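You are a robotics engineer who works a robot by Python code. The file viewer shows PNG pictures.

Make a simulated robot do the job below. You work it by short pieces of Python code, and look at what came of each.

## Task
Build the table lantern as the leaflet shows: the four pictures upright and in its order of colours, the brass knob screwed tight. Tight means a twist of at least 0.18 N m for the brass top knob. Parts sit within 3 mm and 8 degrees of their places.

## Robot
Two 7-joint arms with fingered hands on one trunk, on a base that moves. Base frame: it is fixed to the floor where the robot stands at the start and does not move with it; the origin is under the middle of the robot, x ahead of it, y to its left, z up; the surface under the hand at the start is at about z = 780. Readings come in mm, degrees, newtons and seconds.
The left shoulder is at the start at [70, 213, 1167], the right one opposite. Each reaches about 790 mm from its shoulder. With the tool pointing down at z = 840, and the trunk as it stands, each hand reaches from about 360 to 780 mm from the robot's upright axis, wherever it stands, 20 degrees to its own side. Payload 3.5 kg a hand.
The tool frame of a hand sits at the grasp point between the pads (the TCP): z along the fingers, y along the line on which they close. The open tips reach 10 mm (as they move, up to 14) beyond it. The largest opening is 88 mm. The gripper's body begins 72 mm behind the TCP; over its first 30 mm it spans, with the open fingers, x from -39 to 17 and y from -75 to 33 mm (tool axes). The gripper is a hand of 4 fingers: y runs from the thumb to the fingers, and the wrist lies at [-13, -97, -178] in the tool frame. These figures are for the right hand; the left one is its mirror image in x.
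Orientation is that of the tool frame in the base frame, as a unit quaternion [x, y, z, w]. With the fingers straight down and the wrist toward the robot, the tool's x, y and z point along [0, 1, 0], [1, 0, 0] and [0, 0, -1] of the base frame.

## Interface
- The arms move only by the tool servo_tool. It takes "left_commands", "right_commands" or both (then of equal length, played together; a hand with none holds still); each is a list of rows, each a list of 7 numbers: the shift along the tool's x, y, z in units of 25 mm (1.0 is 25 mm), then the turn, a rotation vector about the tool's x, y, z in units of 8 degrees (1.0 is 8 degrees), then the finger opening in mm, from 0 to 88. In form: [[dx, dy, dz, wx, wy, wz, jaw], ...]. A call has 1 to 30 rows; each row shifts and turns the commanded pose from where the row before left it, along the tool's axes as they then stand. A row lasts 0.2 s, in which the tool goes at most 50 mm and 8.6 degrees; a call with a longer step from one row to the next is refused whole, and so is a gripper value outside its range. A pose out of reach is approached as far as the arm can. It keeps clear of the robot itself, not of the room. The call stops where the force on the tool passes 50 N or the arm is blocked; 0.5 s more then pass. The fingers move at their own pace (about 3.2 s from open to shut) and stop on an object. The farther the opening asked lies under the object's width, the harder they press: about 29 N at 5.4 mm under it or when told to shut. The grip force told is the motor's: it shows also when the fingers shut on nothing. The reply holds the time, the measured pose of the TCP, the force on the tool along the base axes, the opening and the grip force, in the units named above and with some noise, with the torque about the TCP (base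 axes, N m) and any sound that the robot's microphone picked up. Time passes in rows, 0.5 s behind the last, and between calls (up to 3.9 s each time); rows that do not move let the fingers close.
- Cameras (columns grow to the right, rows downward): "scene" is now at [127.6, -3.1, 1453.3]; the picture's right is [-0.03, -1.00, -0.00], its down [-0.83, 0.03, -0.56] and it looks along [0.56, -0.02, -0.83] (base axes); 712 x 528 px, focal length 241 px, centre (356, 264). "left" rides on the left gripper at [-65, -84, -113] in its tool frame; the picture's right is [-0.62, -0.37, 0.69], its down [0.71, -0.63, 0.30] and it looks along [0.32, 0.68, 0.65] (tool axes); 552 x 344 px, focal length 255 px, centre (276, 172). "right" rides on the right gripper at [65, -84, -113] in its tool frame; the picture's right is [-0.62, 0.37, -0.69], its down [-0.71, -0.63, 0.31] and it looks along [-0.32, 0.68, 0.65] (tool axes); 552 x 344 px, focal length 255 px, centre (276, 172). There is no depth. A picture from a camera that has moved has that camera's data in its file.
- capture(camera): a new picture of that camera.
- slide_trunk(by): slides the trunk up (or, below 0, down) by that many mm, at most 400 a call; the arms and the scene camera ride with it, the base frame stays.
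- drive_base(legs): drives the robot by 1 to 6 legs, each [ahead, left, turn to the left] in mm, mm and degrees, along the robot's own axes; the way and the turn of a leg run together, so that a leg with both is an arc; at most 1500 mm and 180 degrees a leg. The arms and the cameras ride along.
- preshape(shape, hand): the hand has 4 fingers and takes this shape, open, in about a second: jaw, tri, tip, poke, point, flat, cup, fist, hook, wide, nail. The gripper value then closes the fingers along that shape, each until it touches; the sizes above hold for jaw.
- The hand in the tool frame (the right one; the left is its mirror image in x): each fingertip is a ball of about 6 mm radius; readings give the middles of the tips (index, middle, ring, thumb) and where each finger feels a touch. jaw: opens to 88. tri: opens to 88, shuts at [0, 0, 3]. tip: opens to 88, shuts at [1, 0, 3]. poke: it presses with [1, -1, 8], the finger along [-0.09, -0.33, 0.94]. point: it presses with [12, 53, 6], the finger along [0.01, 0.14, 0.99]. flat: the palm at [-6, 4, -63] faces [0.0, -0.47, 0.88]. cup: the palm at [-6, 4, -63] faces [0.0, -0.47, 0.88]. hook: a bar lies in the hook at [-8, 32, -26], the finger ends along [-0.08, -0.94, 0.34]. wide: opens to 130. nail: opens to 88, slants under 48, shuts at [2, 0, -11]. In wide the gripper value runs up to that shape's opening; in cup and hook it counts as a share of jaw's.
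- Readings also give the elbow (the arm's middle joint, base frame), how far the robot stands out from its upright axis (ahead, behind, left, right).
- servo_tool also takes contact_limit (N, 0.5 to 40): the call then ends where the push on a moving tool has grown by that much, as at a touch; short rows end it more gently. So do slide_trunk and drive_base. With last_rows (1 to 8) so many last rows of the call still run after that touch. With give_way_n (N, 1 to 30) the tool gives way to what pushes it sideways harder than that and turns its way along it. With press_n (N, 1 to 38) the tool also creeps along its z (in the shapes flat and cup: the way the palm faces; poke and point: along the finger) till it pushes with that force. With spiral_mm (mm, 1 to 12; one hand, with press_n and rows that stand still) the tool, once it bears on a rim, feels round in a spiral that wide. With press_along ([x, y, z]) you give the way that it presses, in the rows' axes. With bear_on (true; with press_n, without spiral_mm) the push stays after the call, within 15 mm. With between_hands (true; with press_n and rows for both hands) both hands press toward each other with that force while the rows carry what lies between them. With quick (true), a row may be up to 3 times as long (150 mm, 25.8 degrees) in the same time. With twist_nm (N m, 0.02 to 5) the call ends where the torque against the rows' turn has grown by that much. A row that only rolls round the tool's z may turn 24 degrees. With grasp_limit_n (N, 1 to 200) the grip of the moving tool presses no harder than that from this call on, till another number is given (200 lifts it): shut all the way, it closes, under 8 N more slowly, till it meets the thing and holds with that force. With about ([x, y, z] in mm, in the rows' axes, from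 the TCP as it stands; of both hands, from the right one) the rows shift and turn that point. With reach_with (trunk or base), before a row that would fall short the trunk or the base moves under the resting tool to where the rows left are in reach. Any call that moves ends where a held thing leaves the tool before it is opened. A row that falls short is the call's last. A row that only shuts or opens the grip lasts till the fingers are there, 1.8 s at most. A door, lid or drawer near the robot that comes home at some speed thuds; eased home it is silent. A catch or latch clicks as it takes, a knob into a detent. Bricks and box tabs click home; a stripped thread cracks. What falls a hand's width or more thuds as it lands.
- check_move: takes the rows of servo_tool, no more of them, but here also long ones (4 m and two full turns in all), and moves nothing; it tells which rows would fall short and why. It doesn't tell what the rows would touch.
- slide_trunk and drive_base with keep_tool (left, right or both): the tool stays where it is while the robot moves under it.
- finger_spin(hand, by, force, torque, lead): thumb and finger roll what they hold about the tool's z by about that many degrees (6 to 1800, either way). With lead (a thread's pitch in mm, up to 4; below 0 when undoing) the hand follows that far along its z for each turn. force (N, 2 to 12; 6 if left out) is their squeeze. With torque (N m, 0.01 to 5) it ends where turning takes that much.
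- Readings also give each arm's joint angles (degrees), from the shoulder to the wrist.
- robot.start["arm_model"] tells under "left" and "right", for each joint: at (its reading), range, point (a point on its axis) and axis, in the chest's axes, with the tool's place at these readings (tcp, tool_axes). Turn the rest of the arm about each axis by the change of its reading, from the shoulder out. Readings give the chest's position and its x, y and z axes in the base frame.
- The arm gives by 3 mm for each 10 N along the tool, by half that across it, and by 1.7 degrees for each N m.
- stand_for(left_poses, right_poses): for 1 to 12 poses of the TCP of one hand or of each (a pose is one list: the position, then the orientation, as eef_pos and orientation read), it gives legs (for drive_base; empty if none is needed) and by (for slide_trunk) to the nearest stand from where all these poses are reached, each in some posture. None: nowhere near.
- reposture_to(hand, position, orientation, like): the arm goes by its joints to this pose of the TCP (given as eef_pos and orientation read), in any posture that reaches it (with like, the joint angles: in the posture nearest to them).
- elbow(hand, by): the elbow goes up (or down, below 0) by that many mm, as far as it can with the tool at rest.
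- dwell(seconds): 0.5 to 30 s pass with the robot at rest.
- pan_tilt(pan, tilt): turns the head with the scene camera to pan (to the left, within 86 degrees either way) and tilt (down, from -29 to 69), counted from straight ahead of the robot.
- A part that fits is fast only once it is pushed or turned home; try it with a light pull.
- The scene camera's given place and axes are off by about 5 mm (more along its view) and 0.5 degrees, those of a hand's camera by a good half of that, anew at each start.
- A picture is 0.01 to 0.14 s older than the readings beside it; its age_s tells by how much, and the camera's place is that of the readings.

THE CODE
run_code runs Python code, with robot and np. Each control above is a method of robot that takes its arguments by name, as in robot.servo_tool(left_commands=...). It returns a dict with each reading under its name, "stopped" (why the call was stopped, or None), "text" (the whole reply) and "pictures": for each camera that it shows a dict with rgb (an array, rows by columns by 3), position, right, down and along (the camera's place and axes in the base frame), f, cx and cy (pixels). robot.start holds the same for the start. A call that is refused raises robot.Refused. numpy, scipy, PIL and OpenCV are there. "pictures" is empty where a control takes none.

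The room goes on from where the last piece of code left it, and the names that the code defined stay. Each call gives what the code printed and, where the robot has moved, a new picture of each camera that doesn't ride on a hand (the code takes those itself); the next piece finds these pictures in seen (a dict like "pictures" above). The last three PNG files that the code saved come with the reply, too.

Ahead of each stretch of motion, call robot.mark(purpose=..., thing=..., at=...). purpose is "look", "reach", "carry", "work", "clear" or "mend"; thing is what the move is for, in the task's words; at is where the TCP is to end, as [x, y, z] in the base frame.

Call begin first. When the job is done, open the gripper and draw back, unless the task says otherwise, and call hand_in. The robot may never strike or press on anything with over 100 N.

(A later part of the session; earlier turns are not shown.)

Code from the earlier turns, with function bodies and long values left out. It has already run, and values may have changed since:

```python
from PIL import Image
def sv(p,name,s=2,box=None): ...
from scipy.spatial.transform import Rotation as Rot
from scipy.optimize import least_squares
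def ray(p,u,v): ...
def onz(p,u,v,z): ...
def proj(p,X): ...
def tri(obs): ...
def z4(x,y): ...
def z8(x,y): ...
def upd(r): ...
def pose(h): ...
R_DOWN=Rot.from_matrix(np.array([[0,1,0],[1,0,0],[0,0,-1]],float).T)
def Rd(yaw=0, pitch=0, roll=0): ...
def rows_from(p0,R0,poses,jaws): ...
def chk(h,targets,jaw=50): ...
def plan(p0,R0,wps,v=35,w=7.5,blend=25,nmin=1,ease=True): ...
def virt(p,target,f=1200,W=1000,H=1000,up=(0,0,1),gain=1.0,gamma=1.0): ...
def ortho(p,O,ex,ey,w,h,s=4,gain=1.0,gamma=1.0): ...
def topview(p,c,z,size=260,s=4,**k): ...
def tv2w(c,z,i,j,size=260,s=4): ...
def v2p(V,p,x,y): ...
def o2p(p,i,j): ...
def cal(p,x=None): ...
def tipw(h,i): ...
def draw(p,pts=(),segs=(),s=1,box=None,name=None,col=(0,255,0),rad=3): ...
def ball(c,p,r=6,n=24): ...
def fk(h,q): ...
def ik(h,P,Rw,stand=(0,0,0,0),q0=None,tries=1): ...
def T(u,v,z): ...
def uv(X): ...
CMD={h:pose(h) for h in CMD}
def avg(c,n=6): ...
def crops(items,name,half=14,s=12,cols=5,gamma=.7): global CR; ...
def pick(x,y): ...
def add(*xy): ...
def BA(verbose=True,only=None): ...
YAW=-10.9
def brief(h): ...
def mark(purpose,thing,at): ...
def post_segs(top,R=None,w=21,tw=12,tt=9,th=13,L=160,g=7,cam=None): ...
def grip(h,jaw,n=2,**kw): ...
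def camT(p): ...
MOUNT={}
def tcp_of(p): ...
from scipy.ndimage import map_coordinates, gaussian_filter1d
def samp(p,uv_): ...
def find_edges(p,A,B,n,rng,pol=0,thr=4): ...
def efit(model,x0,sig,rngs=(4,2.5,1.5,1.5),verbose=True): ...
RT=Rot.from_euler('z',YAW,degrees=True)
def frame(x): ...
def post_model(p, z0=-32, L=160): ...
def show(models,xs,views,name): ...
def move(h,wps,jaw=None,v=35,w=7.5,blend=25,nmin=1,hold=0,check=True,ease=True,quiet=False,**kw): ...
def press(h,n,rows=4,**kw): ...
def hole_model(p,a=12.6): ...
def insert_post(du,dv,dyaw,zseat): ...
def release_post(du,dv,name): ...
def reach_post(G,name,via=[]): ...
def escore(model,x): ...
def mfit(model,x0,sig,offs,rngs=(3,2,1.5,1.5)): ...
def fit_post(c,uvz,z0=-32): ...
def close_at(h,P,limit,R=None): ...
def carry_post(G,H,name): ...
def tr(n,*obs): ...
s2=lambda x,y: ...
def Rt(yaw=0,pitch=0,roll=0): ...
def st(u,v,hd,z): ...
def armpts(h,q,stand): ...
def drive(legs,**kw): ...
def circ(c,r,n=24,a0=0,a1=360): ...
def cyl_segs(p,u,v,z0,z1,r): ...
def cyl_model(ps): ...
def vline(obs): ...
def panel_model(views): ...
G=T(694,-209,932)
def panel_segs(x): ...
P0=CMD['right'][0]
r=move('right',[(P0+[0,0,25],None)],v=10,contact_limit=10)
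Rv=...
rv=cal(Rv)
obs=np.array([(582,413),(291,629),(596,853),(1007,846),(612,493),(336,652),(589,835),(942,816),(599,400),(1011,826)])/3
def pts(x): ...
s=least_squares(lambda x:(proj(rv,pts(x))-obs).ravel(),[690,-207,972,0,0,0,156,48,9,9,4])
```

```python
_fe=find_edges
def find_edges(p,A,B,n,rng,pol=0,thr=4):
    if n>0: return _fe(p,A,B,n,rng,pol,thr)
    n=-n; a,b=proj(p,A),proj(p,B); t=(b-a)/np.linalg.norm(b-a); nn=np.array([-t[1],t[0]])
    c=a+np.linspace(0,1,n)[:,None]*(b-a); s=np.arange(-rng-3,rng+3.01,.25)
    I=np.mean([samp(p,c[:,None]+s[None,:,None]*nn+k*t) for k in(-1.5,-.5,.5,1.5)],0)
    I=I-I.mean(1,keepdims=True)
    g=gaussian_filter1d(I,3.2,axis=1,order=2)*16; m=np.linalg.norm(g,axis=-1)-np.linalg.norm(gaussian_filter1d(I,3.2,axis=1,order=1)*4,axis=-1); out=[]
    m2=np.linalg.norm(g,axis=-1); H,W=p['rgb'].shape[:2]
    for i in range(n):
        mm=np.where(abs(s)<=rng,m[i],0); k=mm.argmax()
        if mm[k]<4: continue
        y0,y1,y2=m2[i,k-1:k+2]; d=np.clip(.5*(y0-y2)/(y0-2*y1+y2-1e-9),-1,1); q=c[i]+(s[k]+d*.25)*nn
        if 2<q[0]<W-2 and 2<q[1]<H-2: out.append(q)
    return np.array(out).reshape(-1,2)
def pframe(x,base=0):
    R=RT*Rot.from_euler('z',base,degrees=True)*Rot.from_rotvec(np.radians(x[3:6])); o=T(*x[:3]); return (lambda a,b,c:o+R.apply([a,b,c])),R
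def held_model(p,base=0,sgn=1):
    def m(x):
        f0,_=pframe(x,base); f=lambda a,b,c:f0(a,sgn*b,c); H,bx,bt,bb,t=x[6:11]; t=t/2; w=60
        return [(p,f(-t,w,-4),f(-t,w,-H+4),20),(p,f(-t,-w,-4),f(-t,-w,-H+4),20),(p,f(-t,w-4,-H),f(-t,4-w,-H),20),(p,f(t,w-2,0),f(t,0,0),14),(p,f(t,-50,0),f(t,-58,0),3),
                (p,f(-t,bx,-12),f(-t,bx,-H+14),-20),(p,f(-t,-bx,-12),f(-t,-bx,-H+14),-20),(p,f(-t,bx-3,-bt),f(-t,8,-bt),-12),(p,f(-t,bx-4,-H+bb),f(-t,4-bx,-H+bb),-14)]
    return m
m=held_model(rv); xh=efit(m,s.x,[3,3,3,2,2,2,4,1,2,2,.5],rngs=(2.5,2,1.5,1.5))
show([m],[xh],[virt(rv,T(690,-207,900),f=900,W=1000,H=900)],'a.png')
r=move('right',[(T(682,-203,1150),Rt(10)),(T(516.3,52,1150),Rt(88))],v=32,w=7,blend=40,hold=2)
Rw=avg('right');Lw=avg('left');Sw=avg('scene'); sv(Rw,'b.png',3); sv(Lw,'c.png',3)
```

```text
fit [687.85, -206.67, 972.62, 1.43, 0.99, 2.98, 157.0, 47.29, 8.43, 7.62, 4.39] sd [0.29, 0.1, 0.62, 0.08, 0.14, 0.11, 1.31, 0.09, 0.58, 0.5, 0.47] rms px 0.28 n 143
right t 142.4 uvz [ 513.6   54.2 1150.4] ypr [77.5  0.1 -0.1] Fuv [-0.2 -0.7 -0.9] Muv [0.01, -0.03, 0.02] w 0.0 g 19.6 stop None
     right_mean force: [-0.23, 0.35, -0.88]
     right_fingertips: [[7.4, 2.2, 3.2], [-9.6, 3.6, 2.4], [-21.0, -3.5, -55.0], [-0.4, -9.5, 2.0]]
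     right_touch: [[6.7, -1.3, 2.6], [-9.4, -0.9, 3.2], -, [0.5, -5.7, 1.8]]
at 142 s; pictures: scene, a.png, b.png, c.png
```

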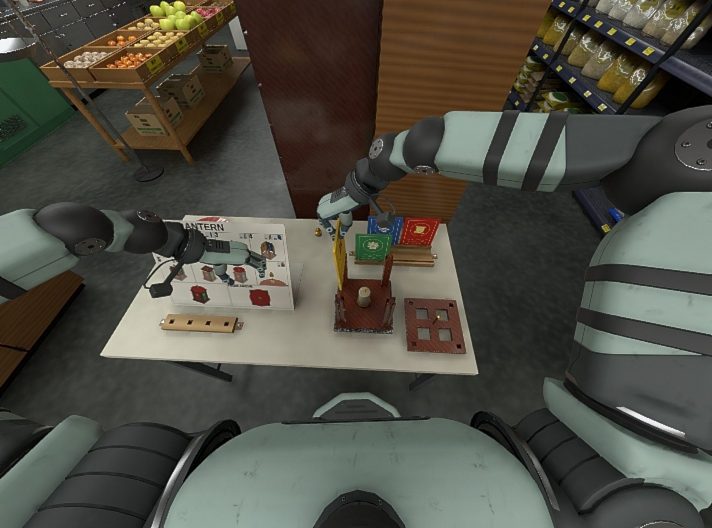

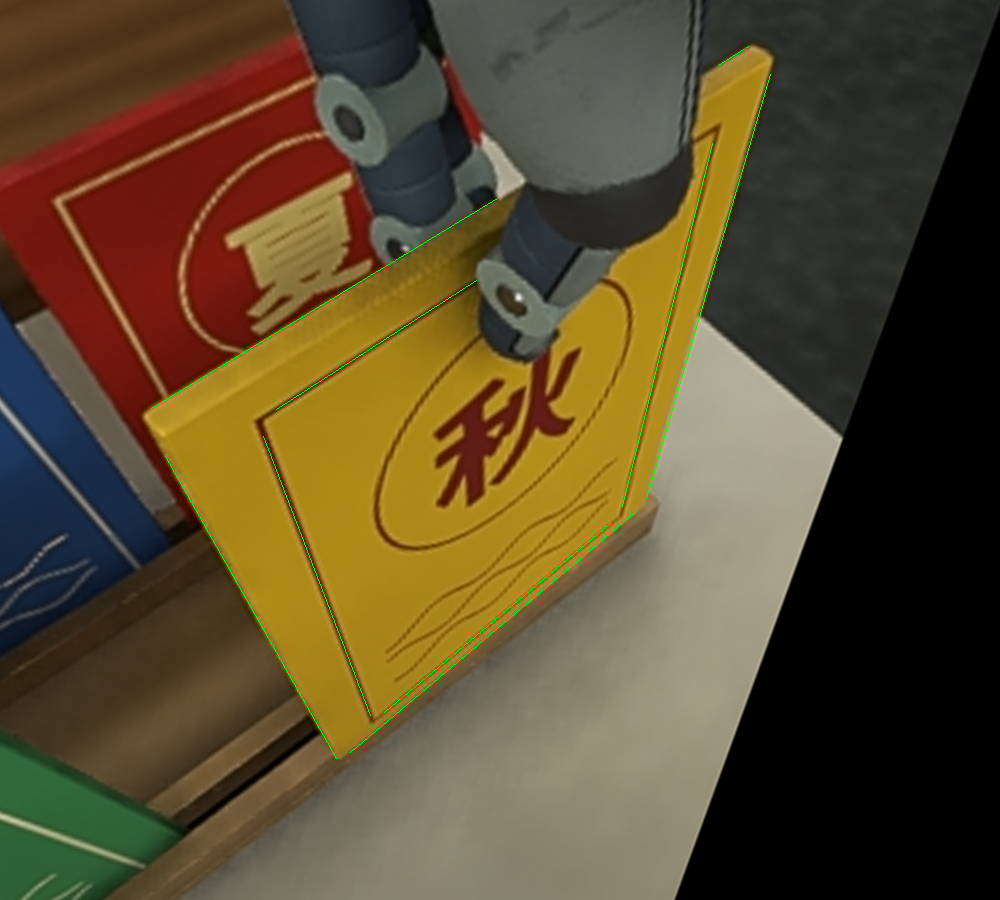

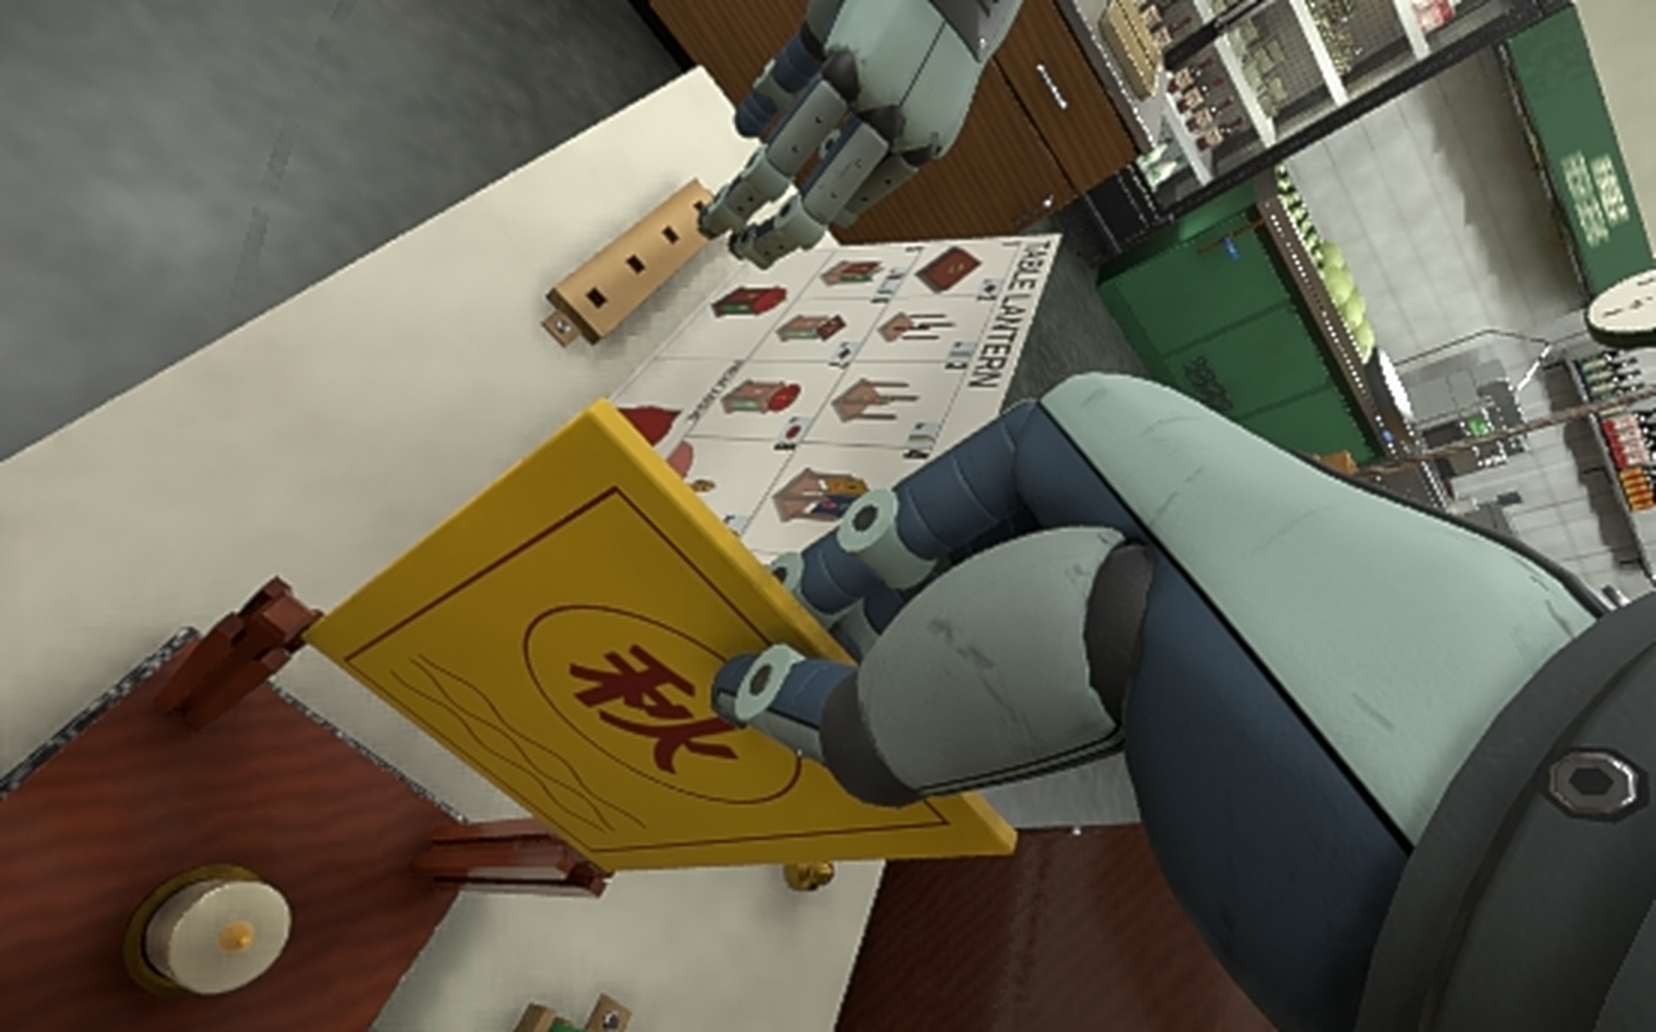

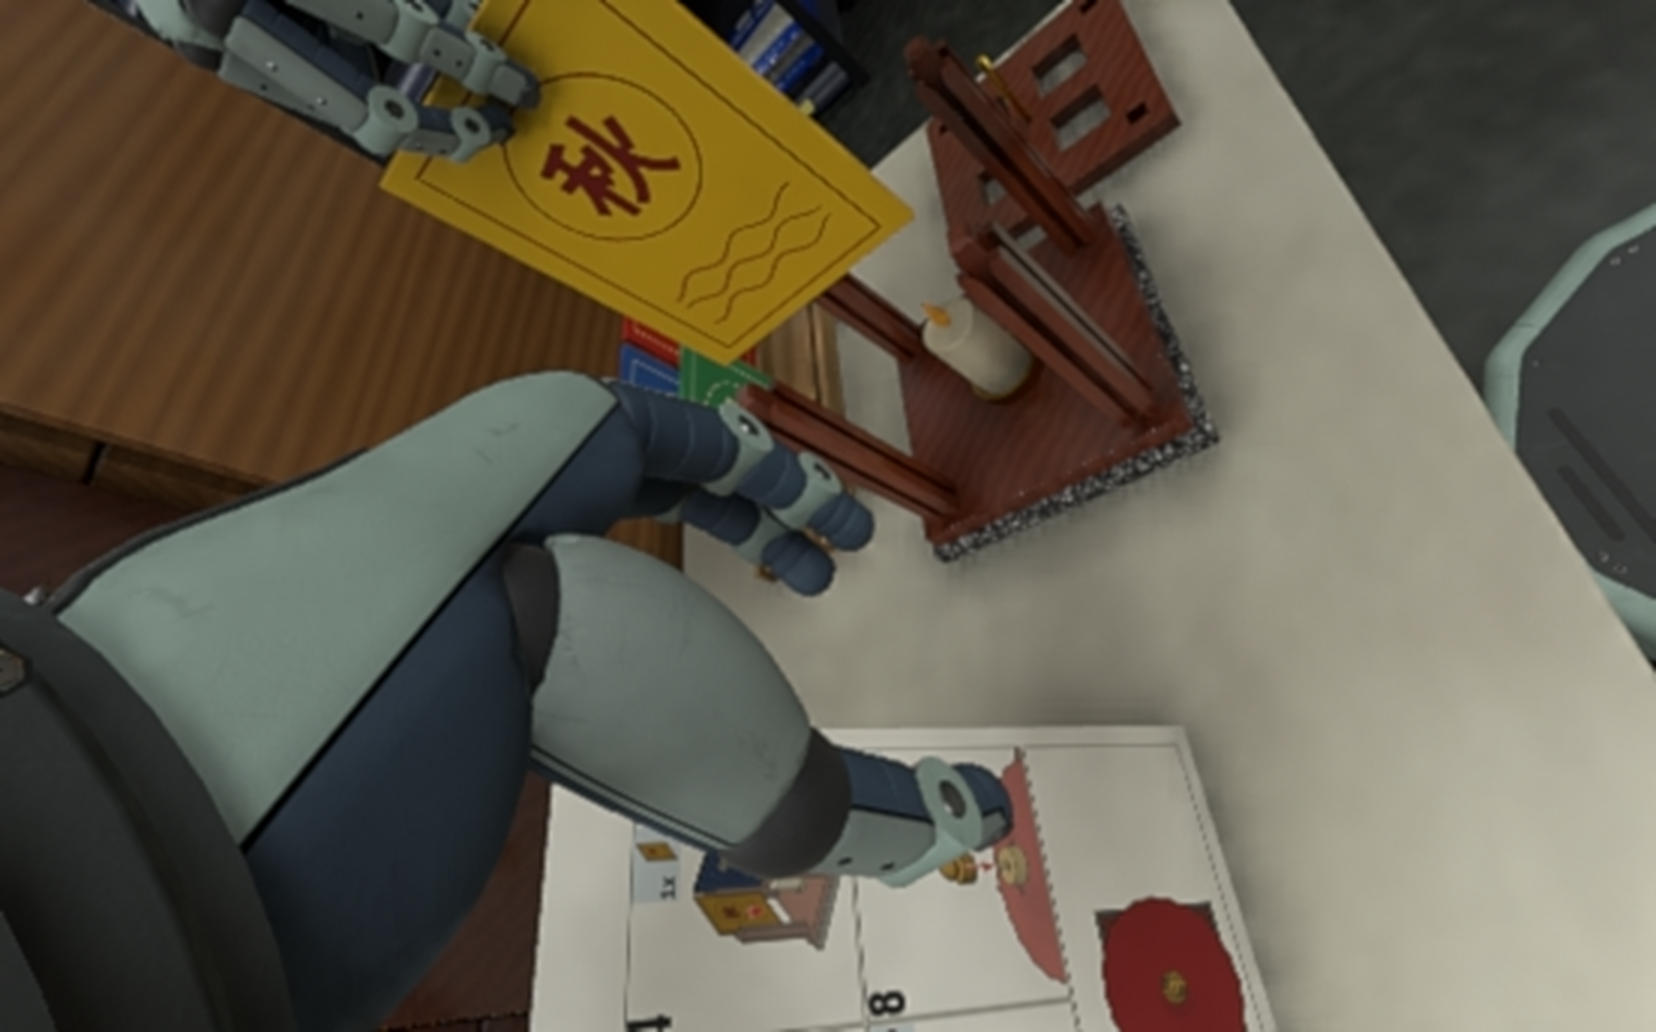

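```python
PD=[157.5,47.4,8.3,8.0,4.2]
rw,lw,sw=cal(Rw),cal(Lw),cal(Sw)
def fit_held(p,base,h='right',dims=None):
    P0,Q=CMD[h]; o=uv(P0+Q.apply([0,-4.5,-18])); rv_=np.degrees((Rot.from_euler('z',YAW+base,degrees=True).inv()*Q*R_DOWN.inv()).as_rotvec())
    m=held_model(p,base,1 if h=='right' else -1); sig=[3,3,3,2,2,3,.01,.01,.01,.01,.01]
    x=mfit(m,[*o,*rv_,*PD],sig,[(0,0,0,a,b,c) for a in(-1.2,0,1.2) for b in (-1,1) for c in(0,2.5)],rngs=(5,3,2,1.5))
    f,_=pframe(x,base); print('bottom corners',uv(f(0,60,-x[6])),uv(f(0,-60,-x[6])),'mid',uv(f(0,0,-x[6])))
    return x
xh=fit_held(rw,90)
def psegs(x,base):
    f,_=pframe(x,base); w,t,H=60,x[10]/2,x[6]; S=[]
    for s in(-1,1):
        c=[f(s*t,w,0),f(s*t,-w,0),f(s*t,-w,-H),f(s*t,w,-H)]; S+=[(c[i],c[(i+1)%4]) for i in range(4)]
    return S
POST={'FL':(449,50),'BL':(583.5,50),'FR':(449,-84.5),'BR':(583.5,-84.5)}
ZT=987.5
def top_segs(u,v,z=ZT):
    S=[]
    def sq(cu,cv,a,zz):
        c=[(a/2,a/2),(a/2,-a/2),(-a/2,-a/2),(-a/2,a/2)]
        return [(T(cu+c[i][0],cv+c[i][1],zz),T(cu+c[(i+1)%4][0],cv+c[(i+1)%4][1],zz)) for i in range(4)]
    S+=sq(u,v,9,z)
    for a in(-1,1):
        for b in(-1,1): S+=sq(u+8.4*a,v+8.4*b,5.2,z-13)
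    return S
def zooms(views,names,segs,name,f=5000,n=420,zc=995):
    rows=[]
    for p in views:
        rows.append(np.vstack([np.array(draw(virt(p,T(*POST[k],zc),f=f*np.linalg.norm(p['position']-T(*POST[k],zc))/500,W=560,H=560,gamma=.6),segs=segs)) for k in names]))
    Image.fromarray(np.hstack(rows)).save(name)
zooms([rw,lw,sw],['FL','BL'],psegs(xh,90)+top_segs(*POST['FL'])+top_segs(*POST['BL']),'a.png',f=4000)
```

```text
fit [513.22, 47.97, 1166.64, 0.53, 1.69, -0.9, 157.5, 47.41, 8.3, 8.0, 4.2] sd [0.11, 0.18, 0.28, 0.08, 0.06, 0.11, 0.01, 0.01, 0.01, 0.01, 0.01] rms px 0.42 n 142
bottom corners [ 451.7   44.3 1009.8] [ 571.7   42.4 1008.7] mid [ 511.7   43.3 1009.2]
at 142 s; pictures: a.png
```

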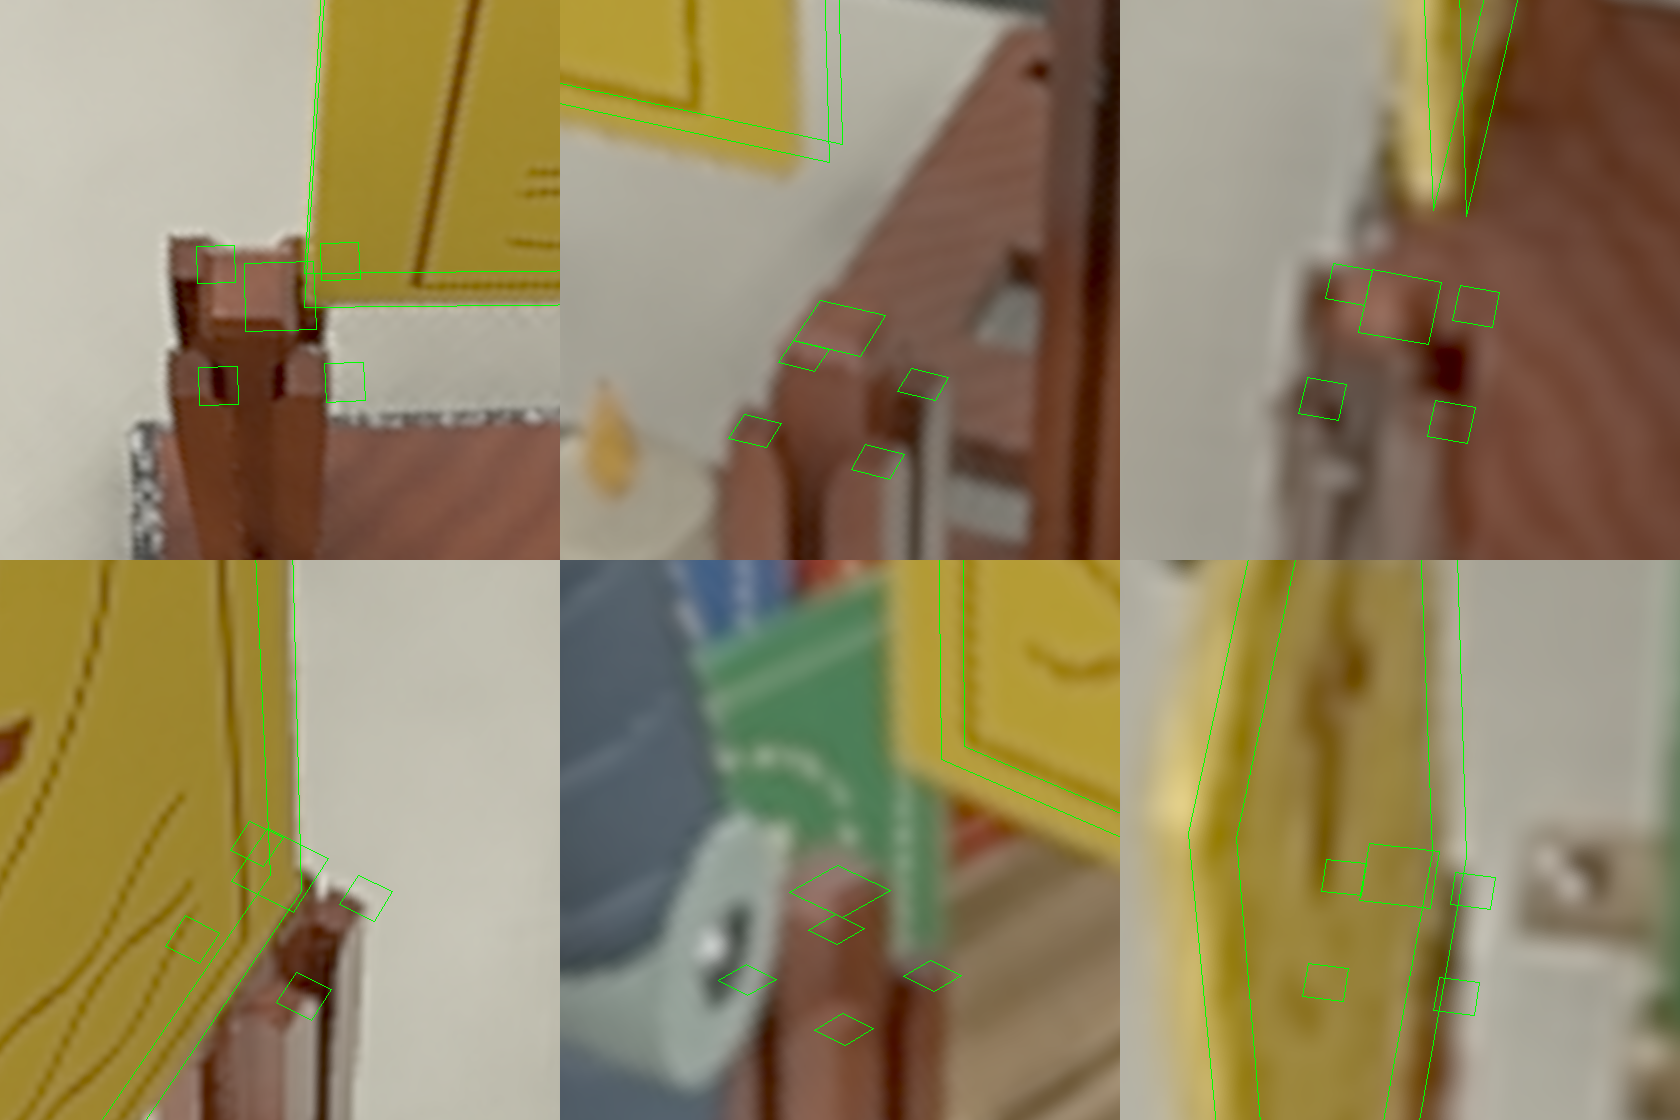

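```python
def align(x,base,d,h='right',gain=(1,1,1),**kw):
    f,R=pframe(x,base); Rb=RT*Rot.from_euler('z',base,degrees=True)
    dR=Rb*Rot.from_rotvec(-np.radians(np.array(x[3:6])*gain))*Rb.inv()
    P0,Q=CMD[h]; lever=R.apply([-4,0,-(x[6]-18)])
    P1=P0+lever+T(*d)-dR.apply(lever)
    return move(h,[(P1,dR*Q)],**kw)
def look_panel(base,names,h='right',zc=985,off=(0,0),f=4000):
    global Rw,Lw,Sw,rw,lw,sw
    Rw=avg('right');Lw=avg('left');Sw=avg('scene'); rw,lw,sw=cal(Rw),cal(Lw),cal(Sw)
    x=fit_held(rw if h=='right' else lw,base,h)
    zooms([rw,lw,sw],names,psegs(x,base)+sum([top_segs(*POST[k]) for k in names],[]),'a.png',f=f,zc=zc)
    return x
r=align(xh,90,(0.8,5.7,-16),gain=(1,1,.75),v=6,w=1,hold=2)
xh=look_panel(90,['FL','BL'])
```

```text
right t 143.9 uvz [ 514.4   53.6 1133.6] ypr [77.8  1.3 -0.3] Fuv [ 0.3 -0.1  0.2] Muv [0.02, 0.02, -0.03] w 0.0 g 19.3 stop None
     right_mean force: [0.39, -0.02, -0.79]
     right_fingertips: [[7.4, 2.2, 3.2], [-9.1, 3.0, 2.2], [-21.0, -3.5, -55.0], [-0.4, -9.5, 2.0]]
     right_touch: [[6.7, -0.9, 2.9], [-9.2, 0.2, 2.6], -, [-0.1, -6.0, 1.6]]
fit [514.58, 47.38, 1151.35, 0.65, 0.45, 1.72, 157.5, 47.41, 8.3, 8.0, 4.2] sd [0.09, 0.2, 0.29, 0.07, 0.06, 0.11, 0.01, 0.01, 0.01, 0.01, 0.01] rms px 0.49 n 134
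bottom corners [452.8  44.3 994.6] [572.8  47.9 993.2] mid [512.8  46.1 993.9]
at 144 s; pictures: scene, a.png
```

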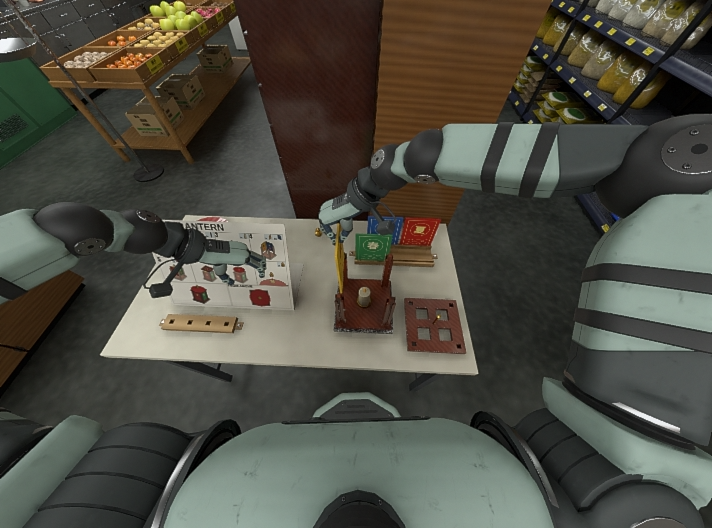

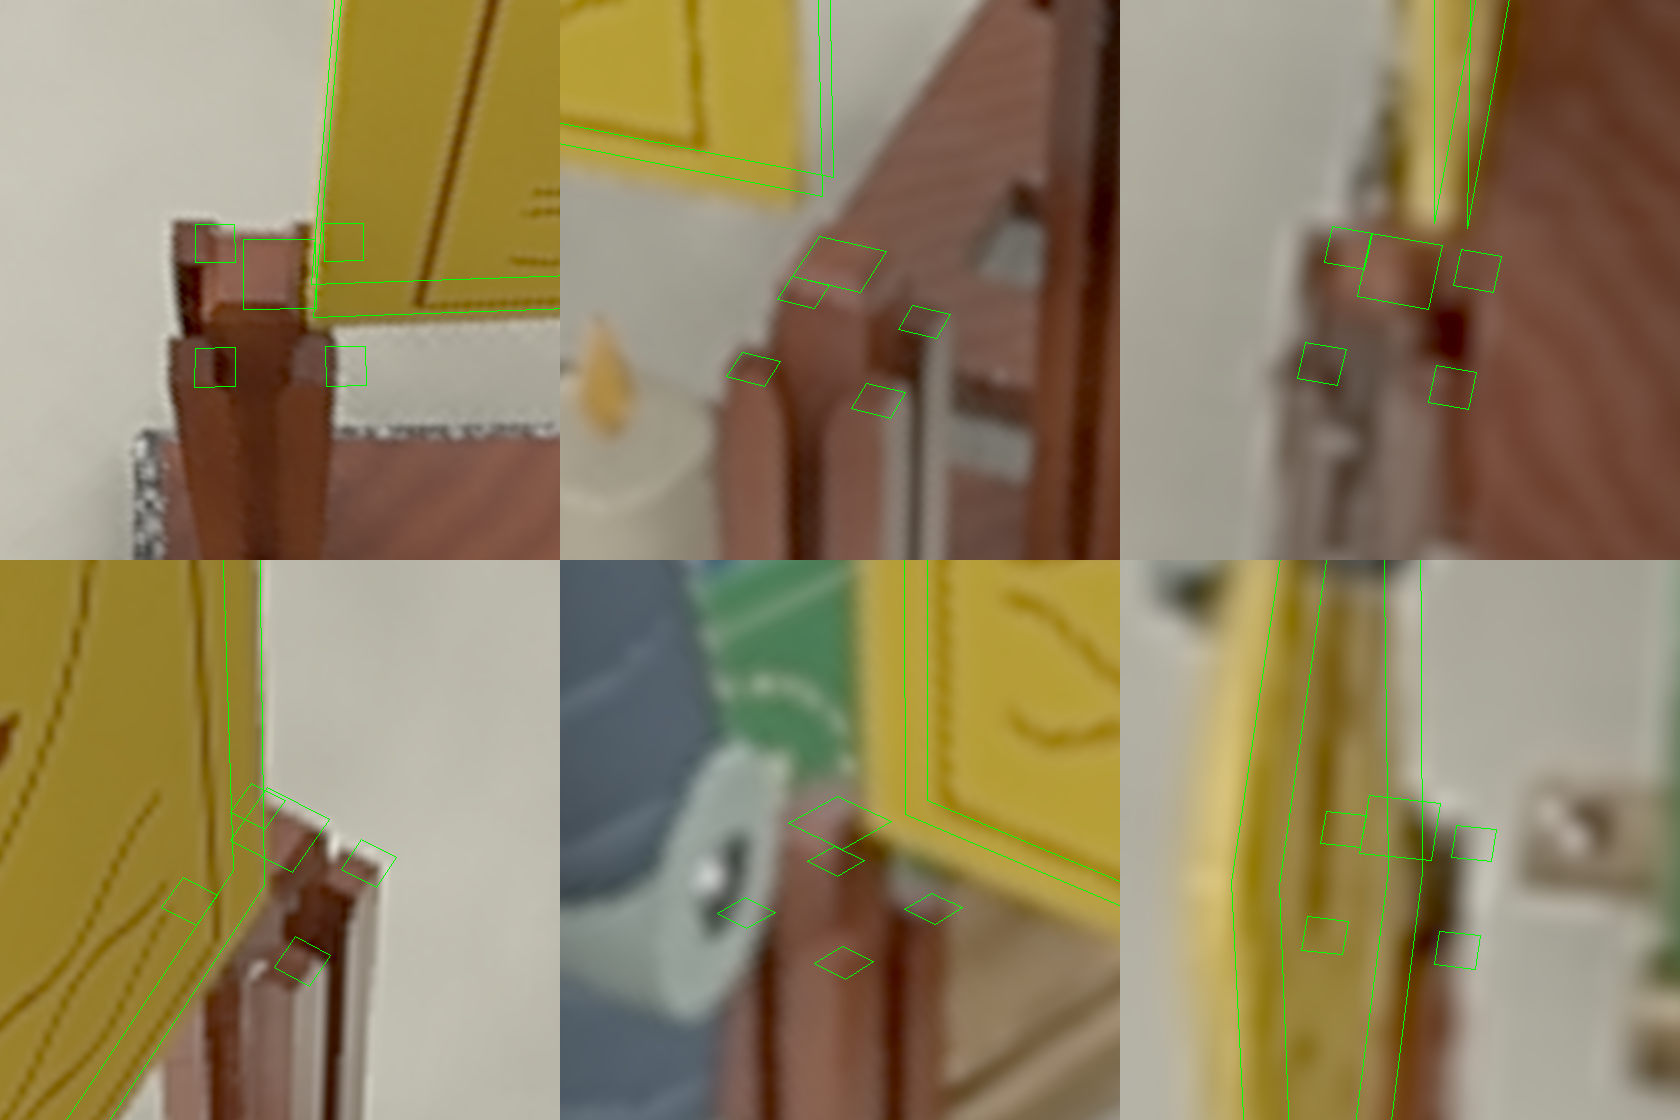

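```python
r=align(xh,90,(0.7,4.0,-4.5),gain=(.5,.5,.9),v=3,w=1,hold=2)
xh=look_panel(90,['FL','BL'])
```

```text
right t 144.9 uvz [ 514.7   56.9 1129.9] ypr [76.3  1.7 -0.7] Fuv [-0.   0.1 -0.2] Muv [-0.01, 0.02, 0.0] w 0.0 g 20.2 stop None
     right_mean force: [0.13, 0.17, -0.25]
     right_fingertips: [[7.4, 2.2, 3.2], [-9.1, 3.0, 2.2], [-21.0, -3.5, -55.0], [-0.4, -9.5, 2.0]]
     right_touch: [[7.0, -1.0, 2.8], [-10.2, -0.3, 2.4], -, [-0.2, -5.9, 2.9]]
fit [515.31, 49.87, 1146.6, 0.33, -0.7, -0.11, 157.5, 47.41, 8.3, 8.0, 4.2] sd [0.11, 0.23, 0.34, 0.08, 0.08, 0.13, 0.01, 0.01, 0.01, 0.01, 0.01] rms px 0.61 n 131
bottom corners [454.4  51.9 989.5] [574.4  51.7 988.8] mid [514.4  51.8 989.1]
at 145 s; pictures: scene, a.png
```

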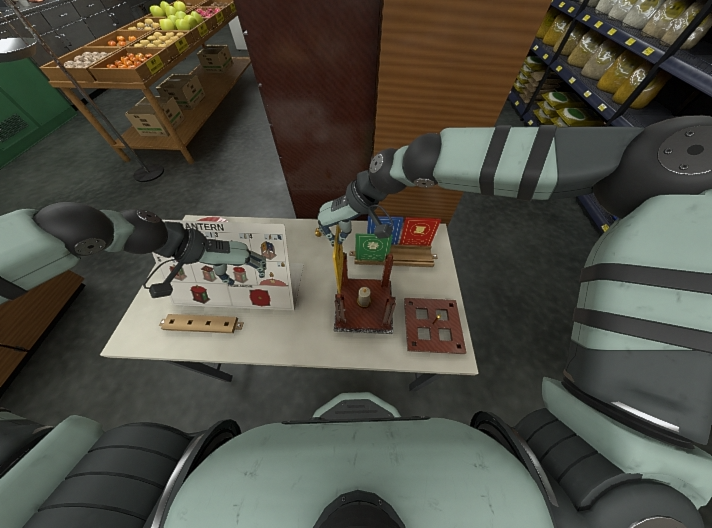

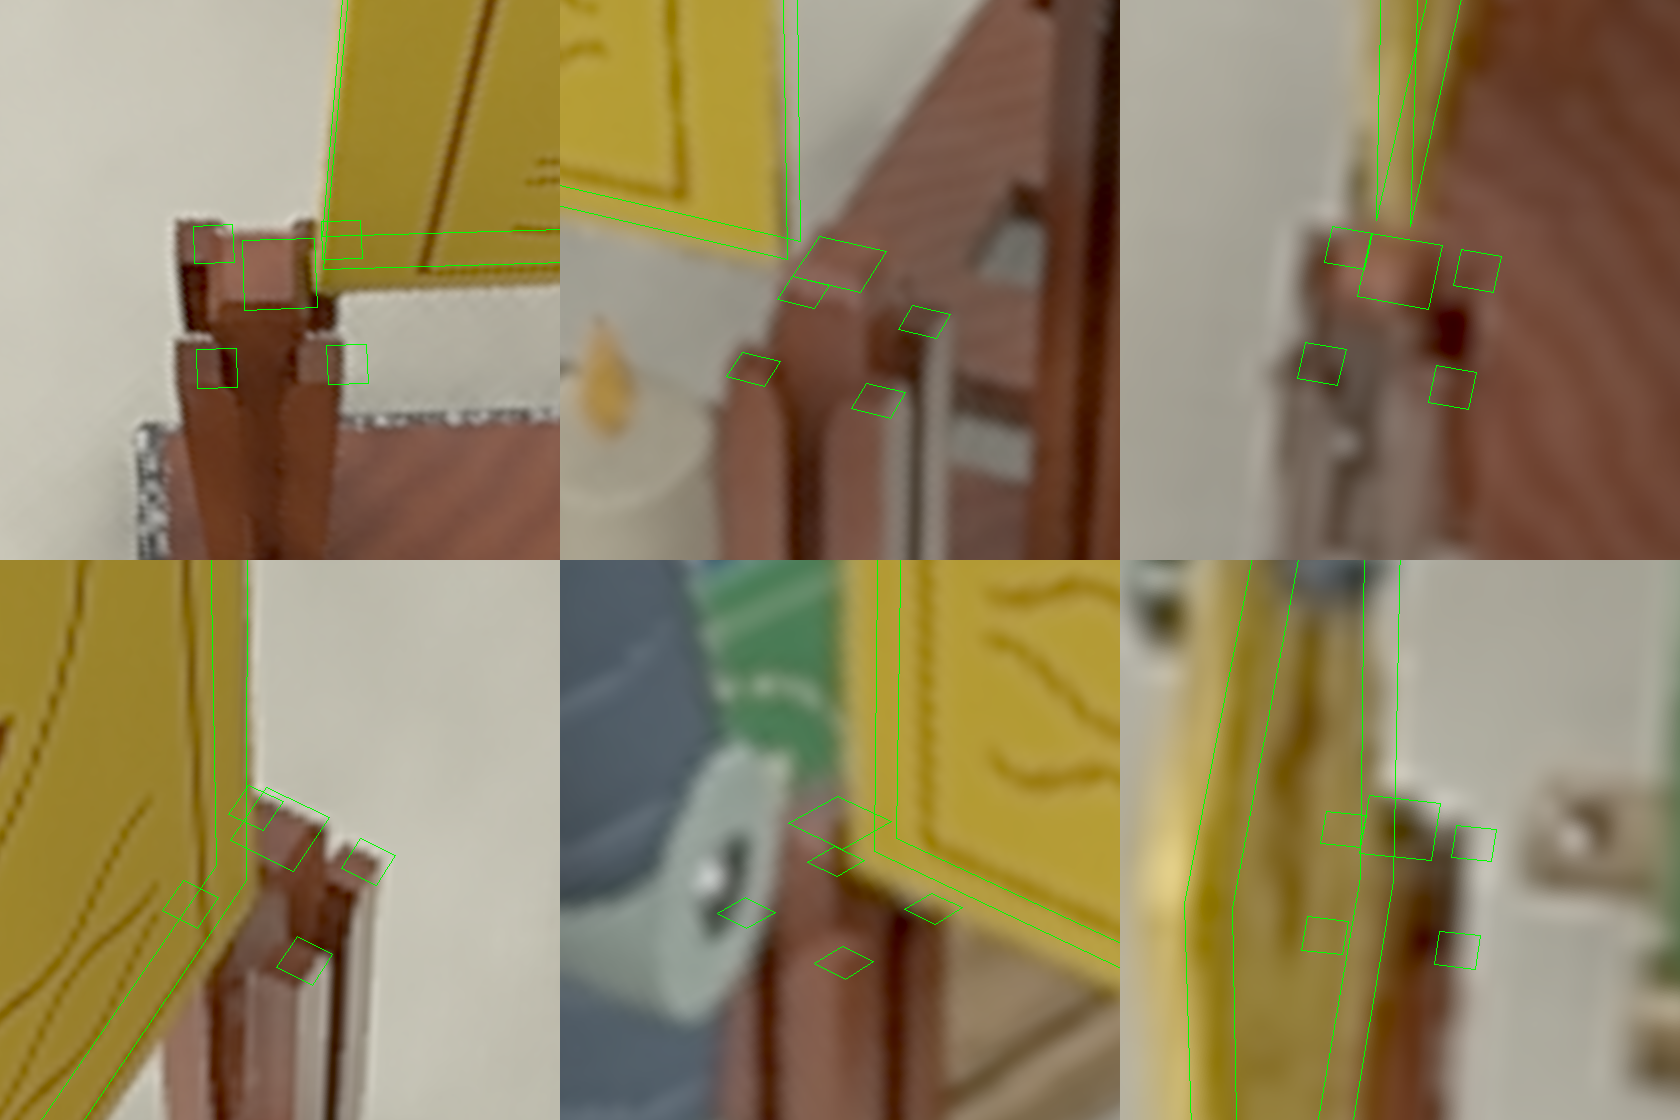

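```python
P0=CMD['right'][0]
r=move('right',[(P0+T(0,0.3,-40),None)],v=5,contact_limit=4)
if not r['stopped']:
    r=move('right',[(P0+T(0,0.3,-178),None)],v=12,contact_limit=7)
Rw=avg('right');Lw=avg('left'); sv(Rw,'b.png',2); sv(virt(cal(Lw),T(516,0,900),f=1500,W=900,H=900,gamma=.7),'c.png',1)
```

```text
right t 147.1 uvz [ 514.5   57.  1101.1] ypr [76.3  1.7 -0.7] Fuv [ 0.5 -0.  -0.6] Muv [-0.0, -0.03, 0.02] w 0.0 g 20.1 stop stopped in row 9 (right hand): the force on the tool changed by as much as was asked; the commanded pose now lies on the row's line, as far along as the tool got
     right_fingertips: [[8.0, 0.0, 3.0], [-5.1, 4.8, 3.8], [-21.0, -3.5, -55.0], [-2.1, -8.2, 2.5]]
     right_touch: [[6.3, -3.2, 3.0], [-5.5, 2.1, 4.2], -, [-1.0, -4.5, 1.9]]
     stopped in row 9 (right hand): the force on the tool changed by as much as was asked; the commanded pose now lies on the row's line, as far along as the tool got
at 147 s; pictures: scene, b.png, c.png
```

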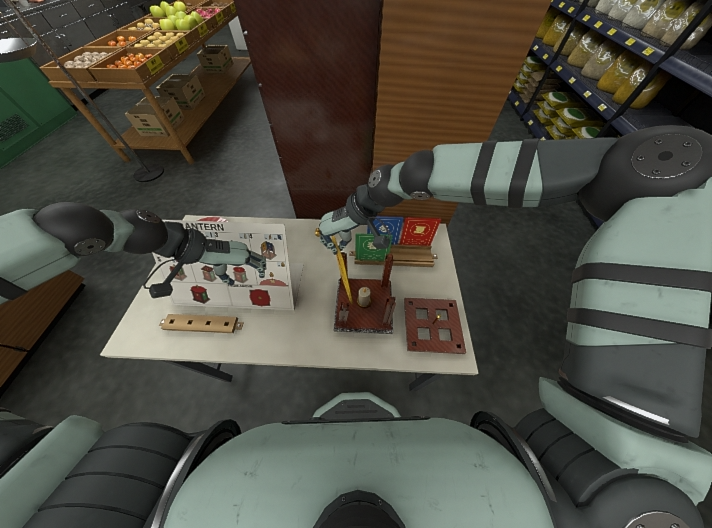

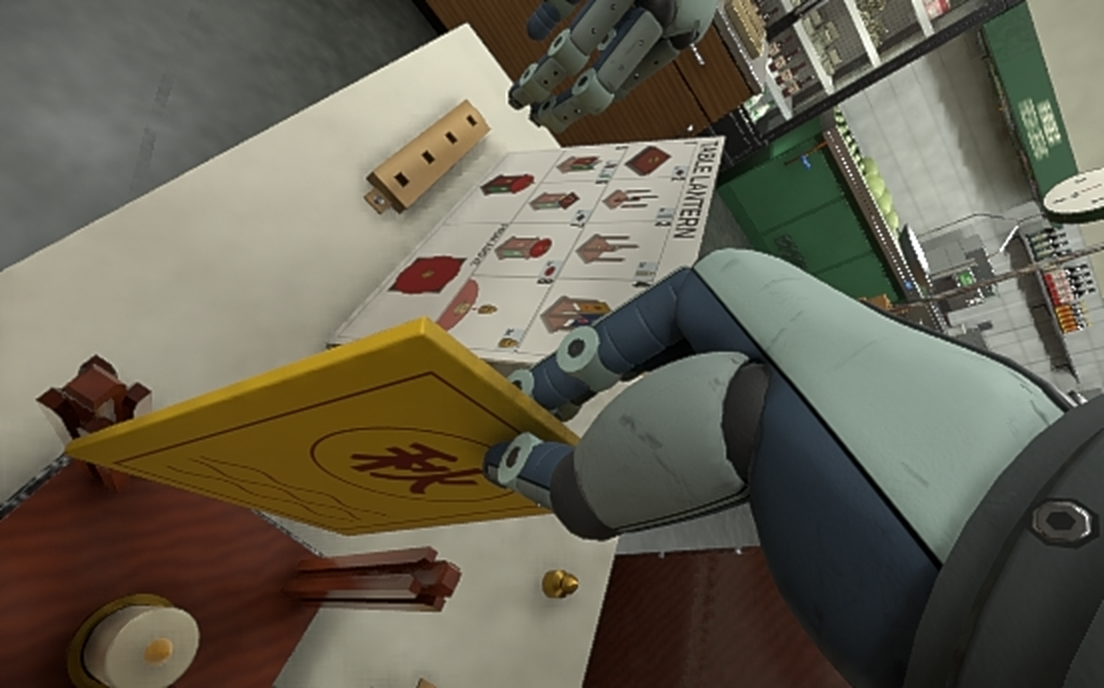

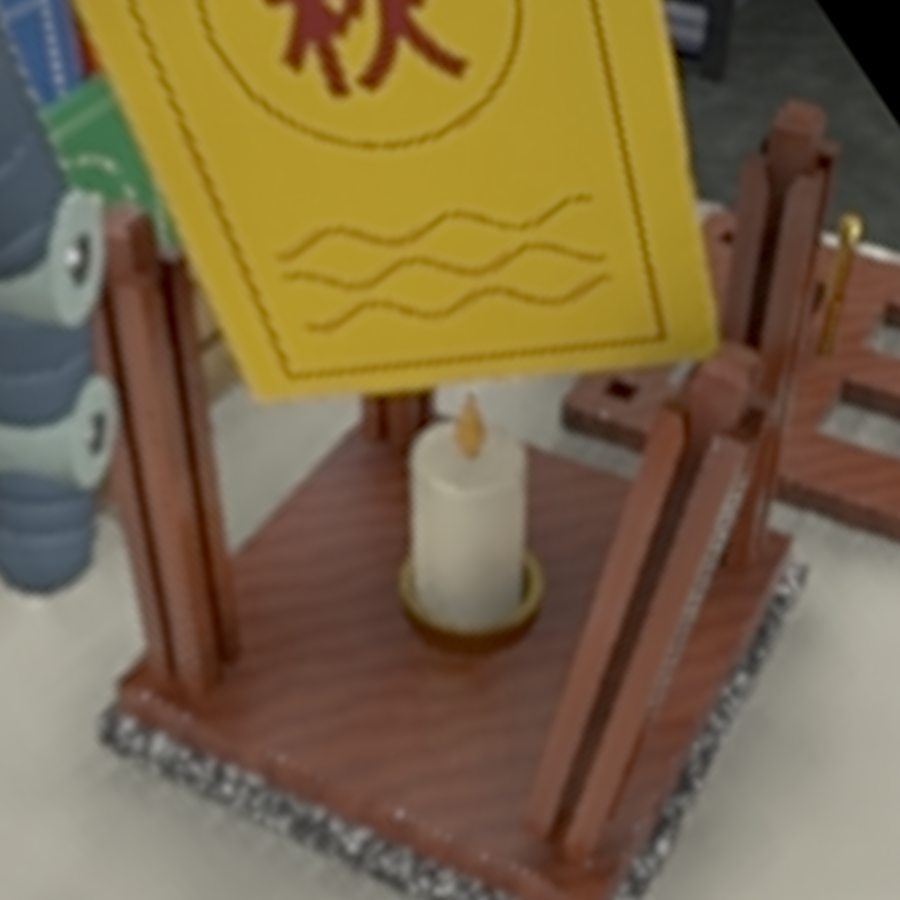

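```python
rw,lw=cal(Rw),cal(Lw);Sw=avg('scene');sw=cal(Sw)
VL=virt(lw,T(516,0,900),f=1500,W=900,H=900,gamma=.7)
def res(x):
    f,_=pframe(x,90);H=x[6];t=2.1;bx=47.5;bt=8.3;bb=8.3;o=x[7:10]
    a=proj(rw,np.array([f(t,60,0),f(-t,60,0),f(-t,60,-H),f(-t,-60,-H),f(-t,bx,-bt),f(-t,bx,bb-H),f(-t,-bx,bb-H)]))-np.array([(426,317),(418,335),(69,458),(350,535),(432,373),(98,461),(345,526)])/2
    b=(proj(VL,np.array([f(t,-60,-H),f(t,60,-H),f(t,-bx,bb-H),f(t,bx,bb-H)])+T(*o))-np.array([(258,401),(718,356),(292,377),(663,338)]))/5
    return np.concatenate([a.ravel(),b.ravel(),(o-[2.5,0,0])/3,[(H-160)/4]])
s=least_squares(res,[520,50,1118,-10,0,15,160,2,0,0]); print(s.x,np.round(s.fun,1))
f,_=pframe(s.x,90); print(uv(f(0,60,-160)),uv(f(0,-60,-160)))
xx=[*s.x[:7],47.5,8.3,8.3,4.2]
sg=psegs(xx,90)+sum([top_segs(*POST[k]) for k in POST],[])
zooms([rw,lw,sw],['FL','BL'],sg,'a.png',f=3500,zc=980)
draw(rw,segs=sg,s=3,name='b.png'); sv(Lw,'c.png',3)
```

```text
[ 515.7   51.2 1123.8   12.4    3.7   20.3  164.     4.3    1.4   -0.6] [-1.2 -0.7  0.5 -0.1 -5.3 -1.2  0.2 -0.9  0.5  0.9  7.2  1.6 -2.1  0.3 -0.1  0.   0.2  0.8  0.2 -0.9 -0.  -0.1  0.6  0.5 -0.2  1. ]
[429.1  14.8 981. ] [538.9  55.3 954.5]
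at 147 s; pictures: a.png, b.png, c.png
```

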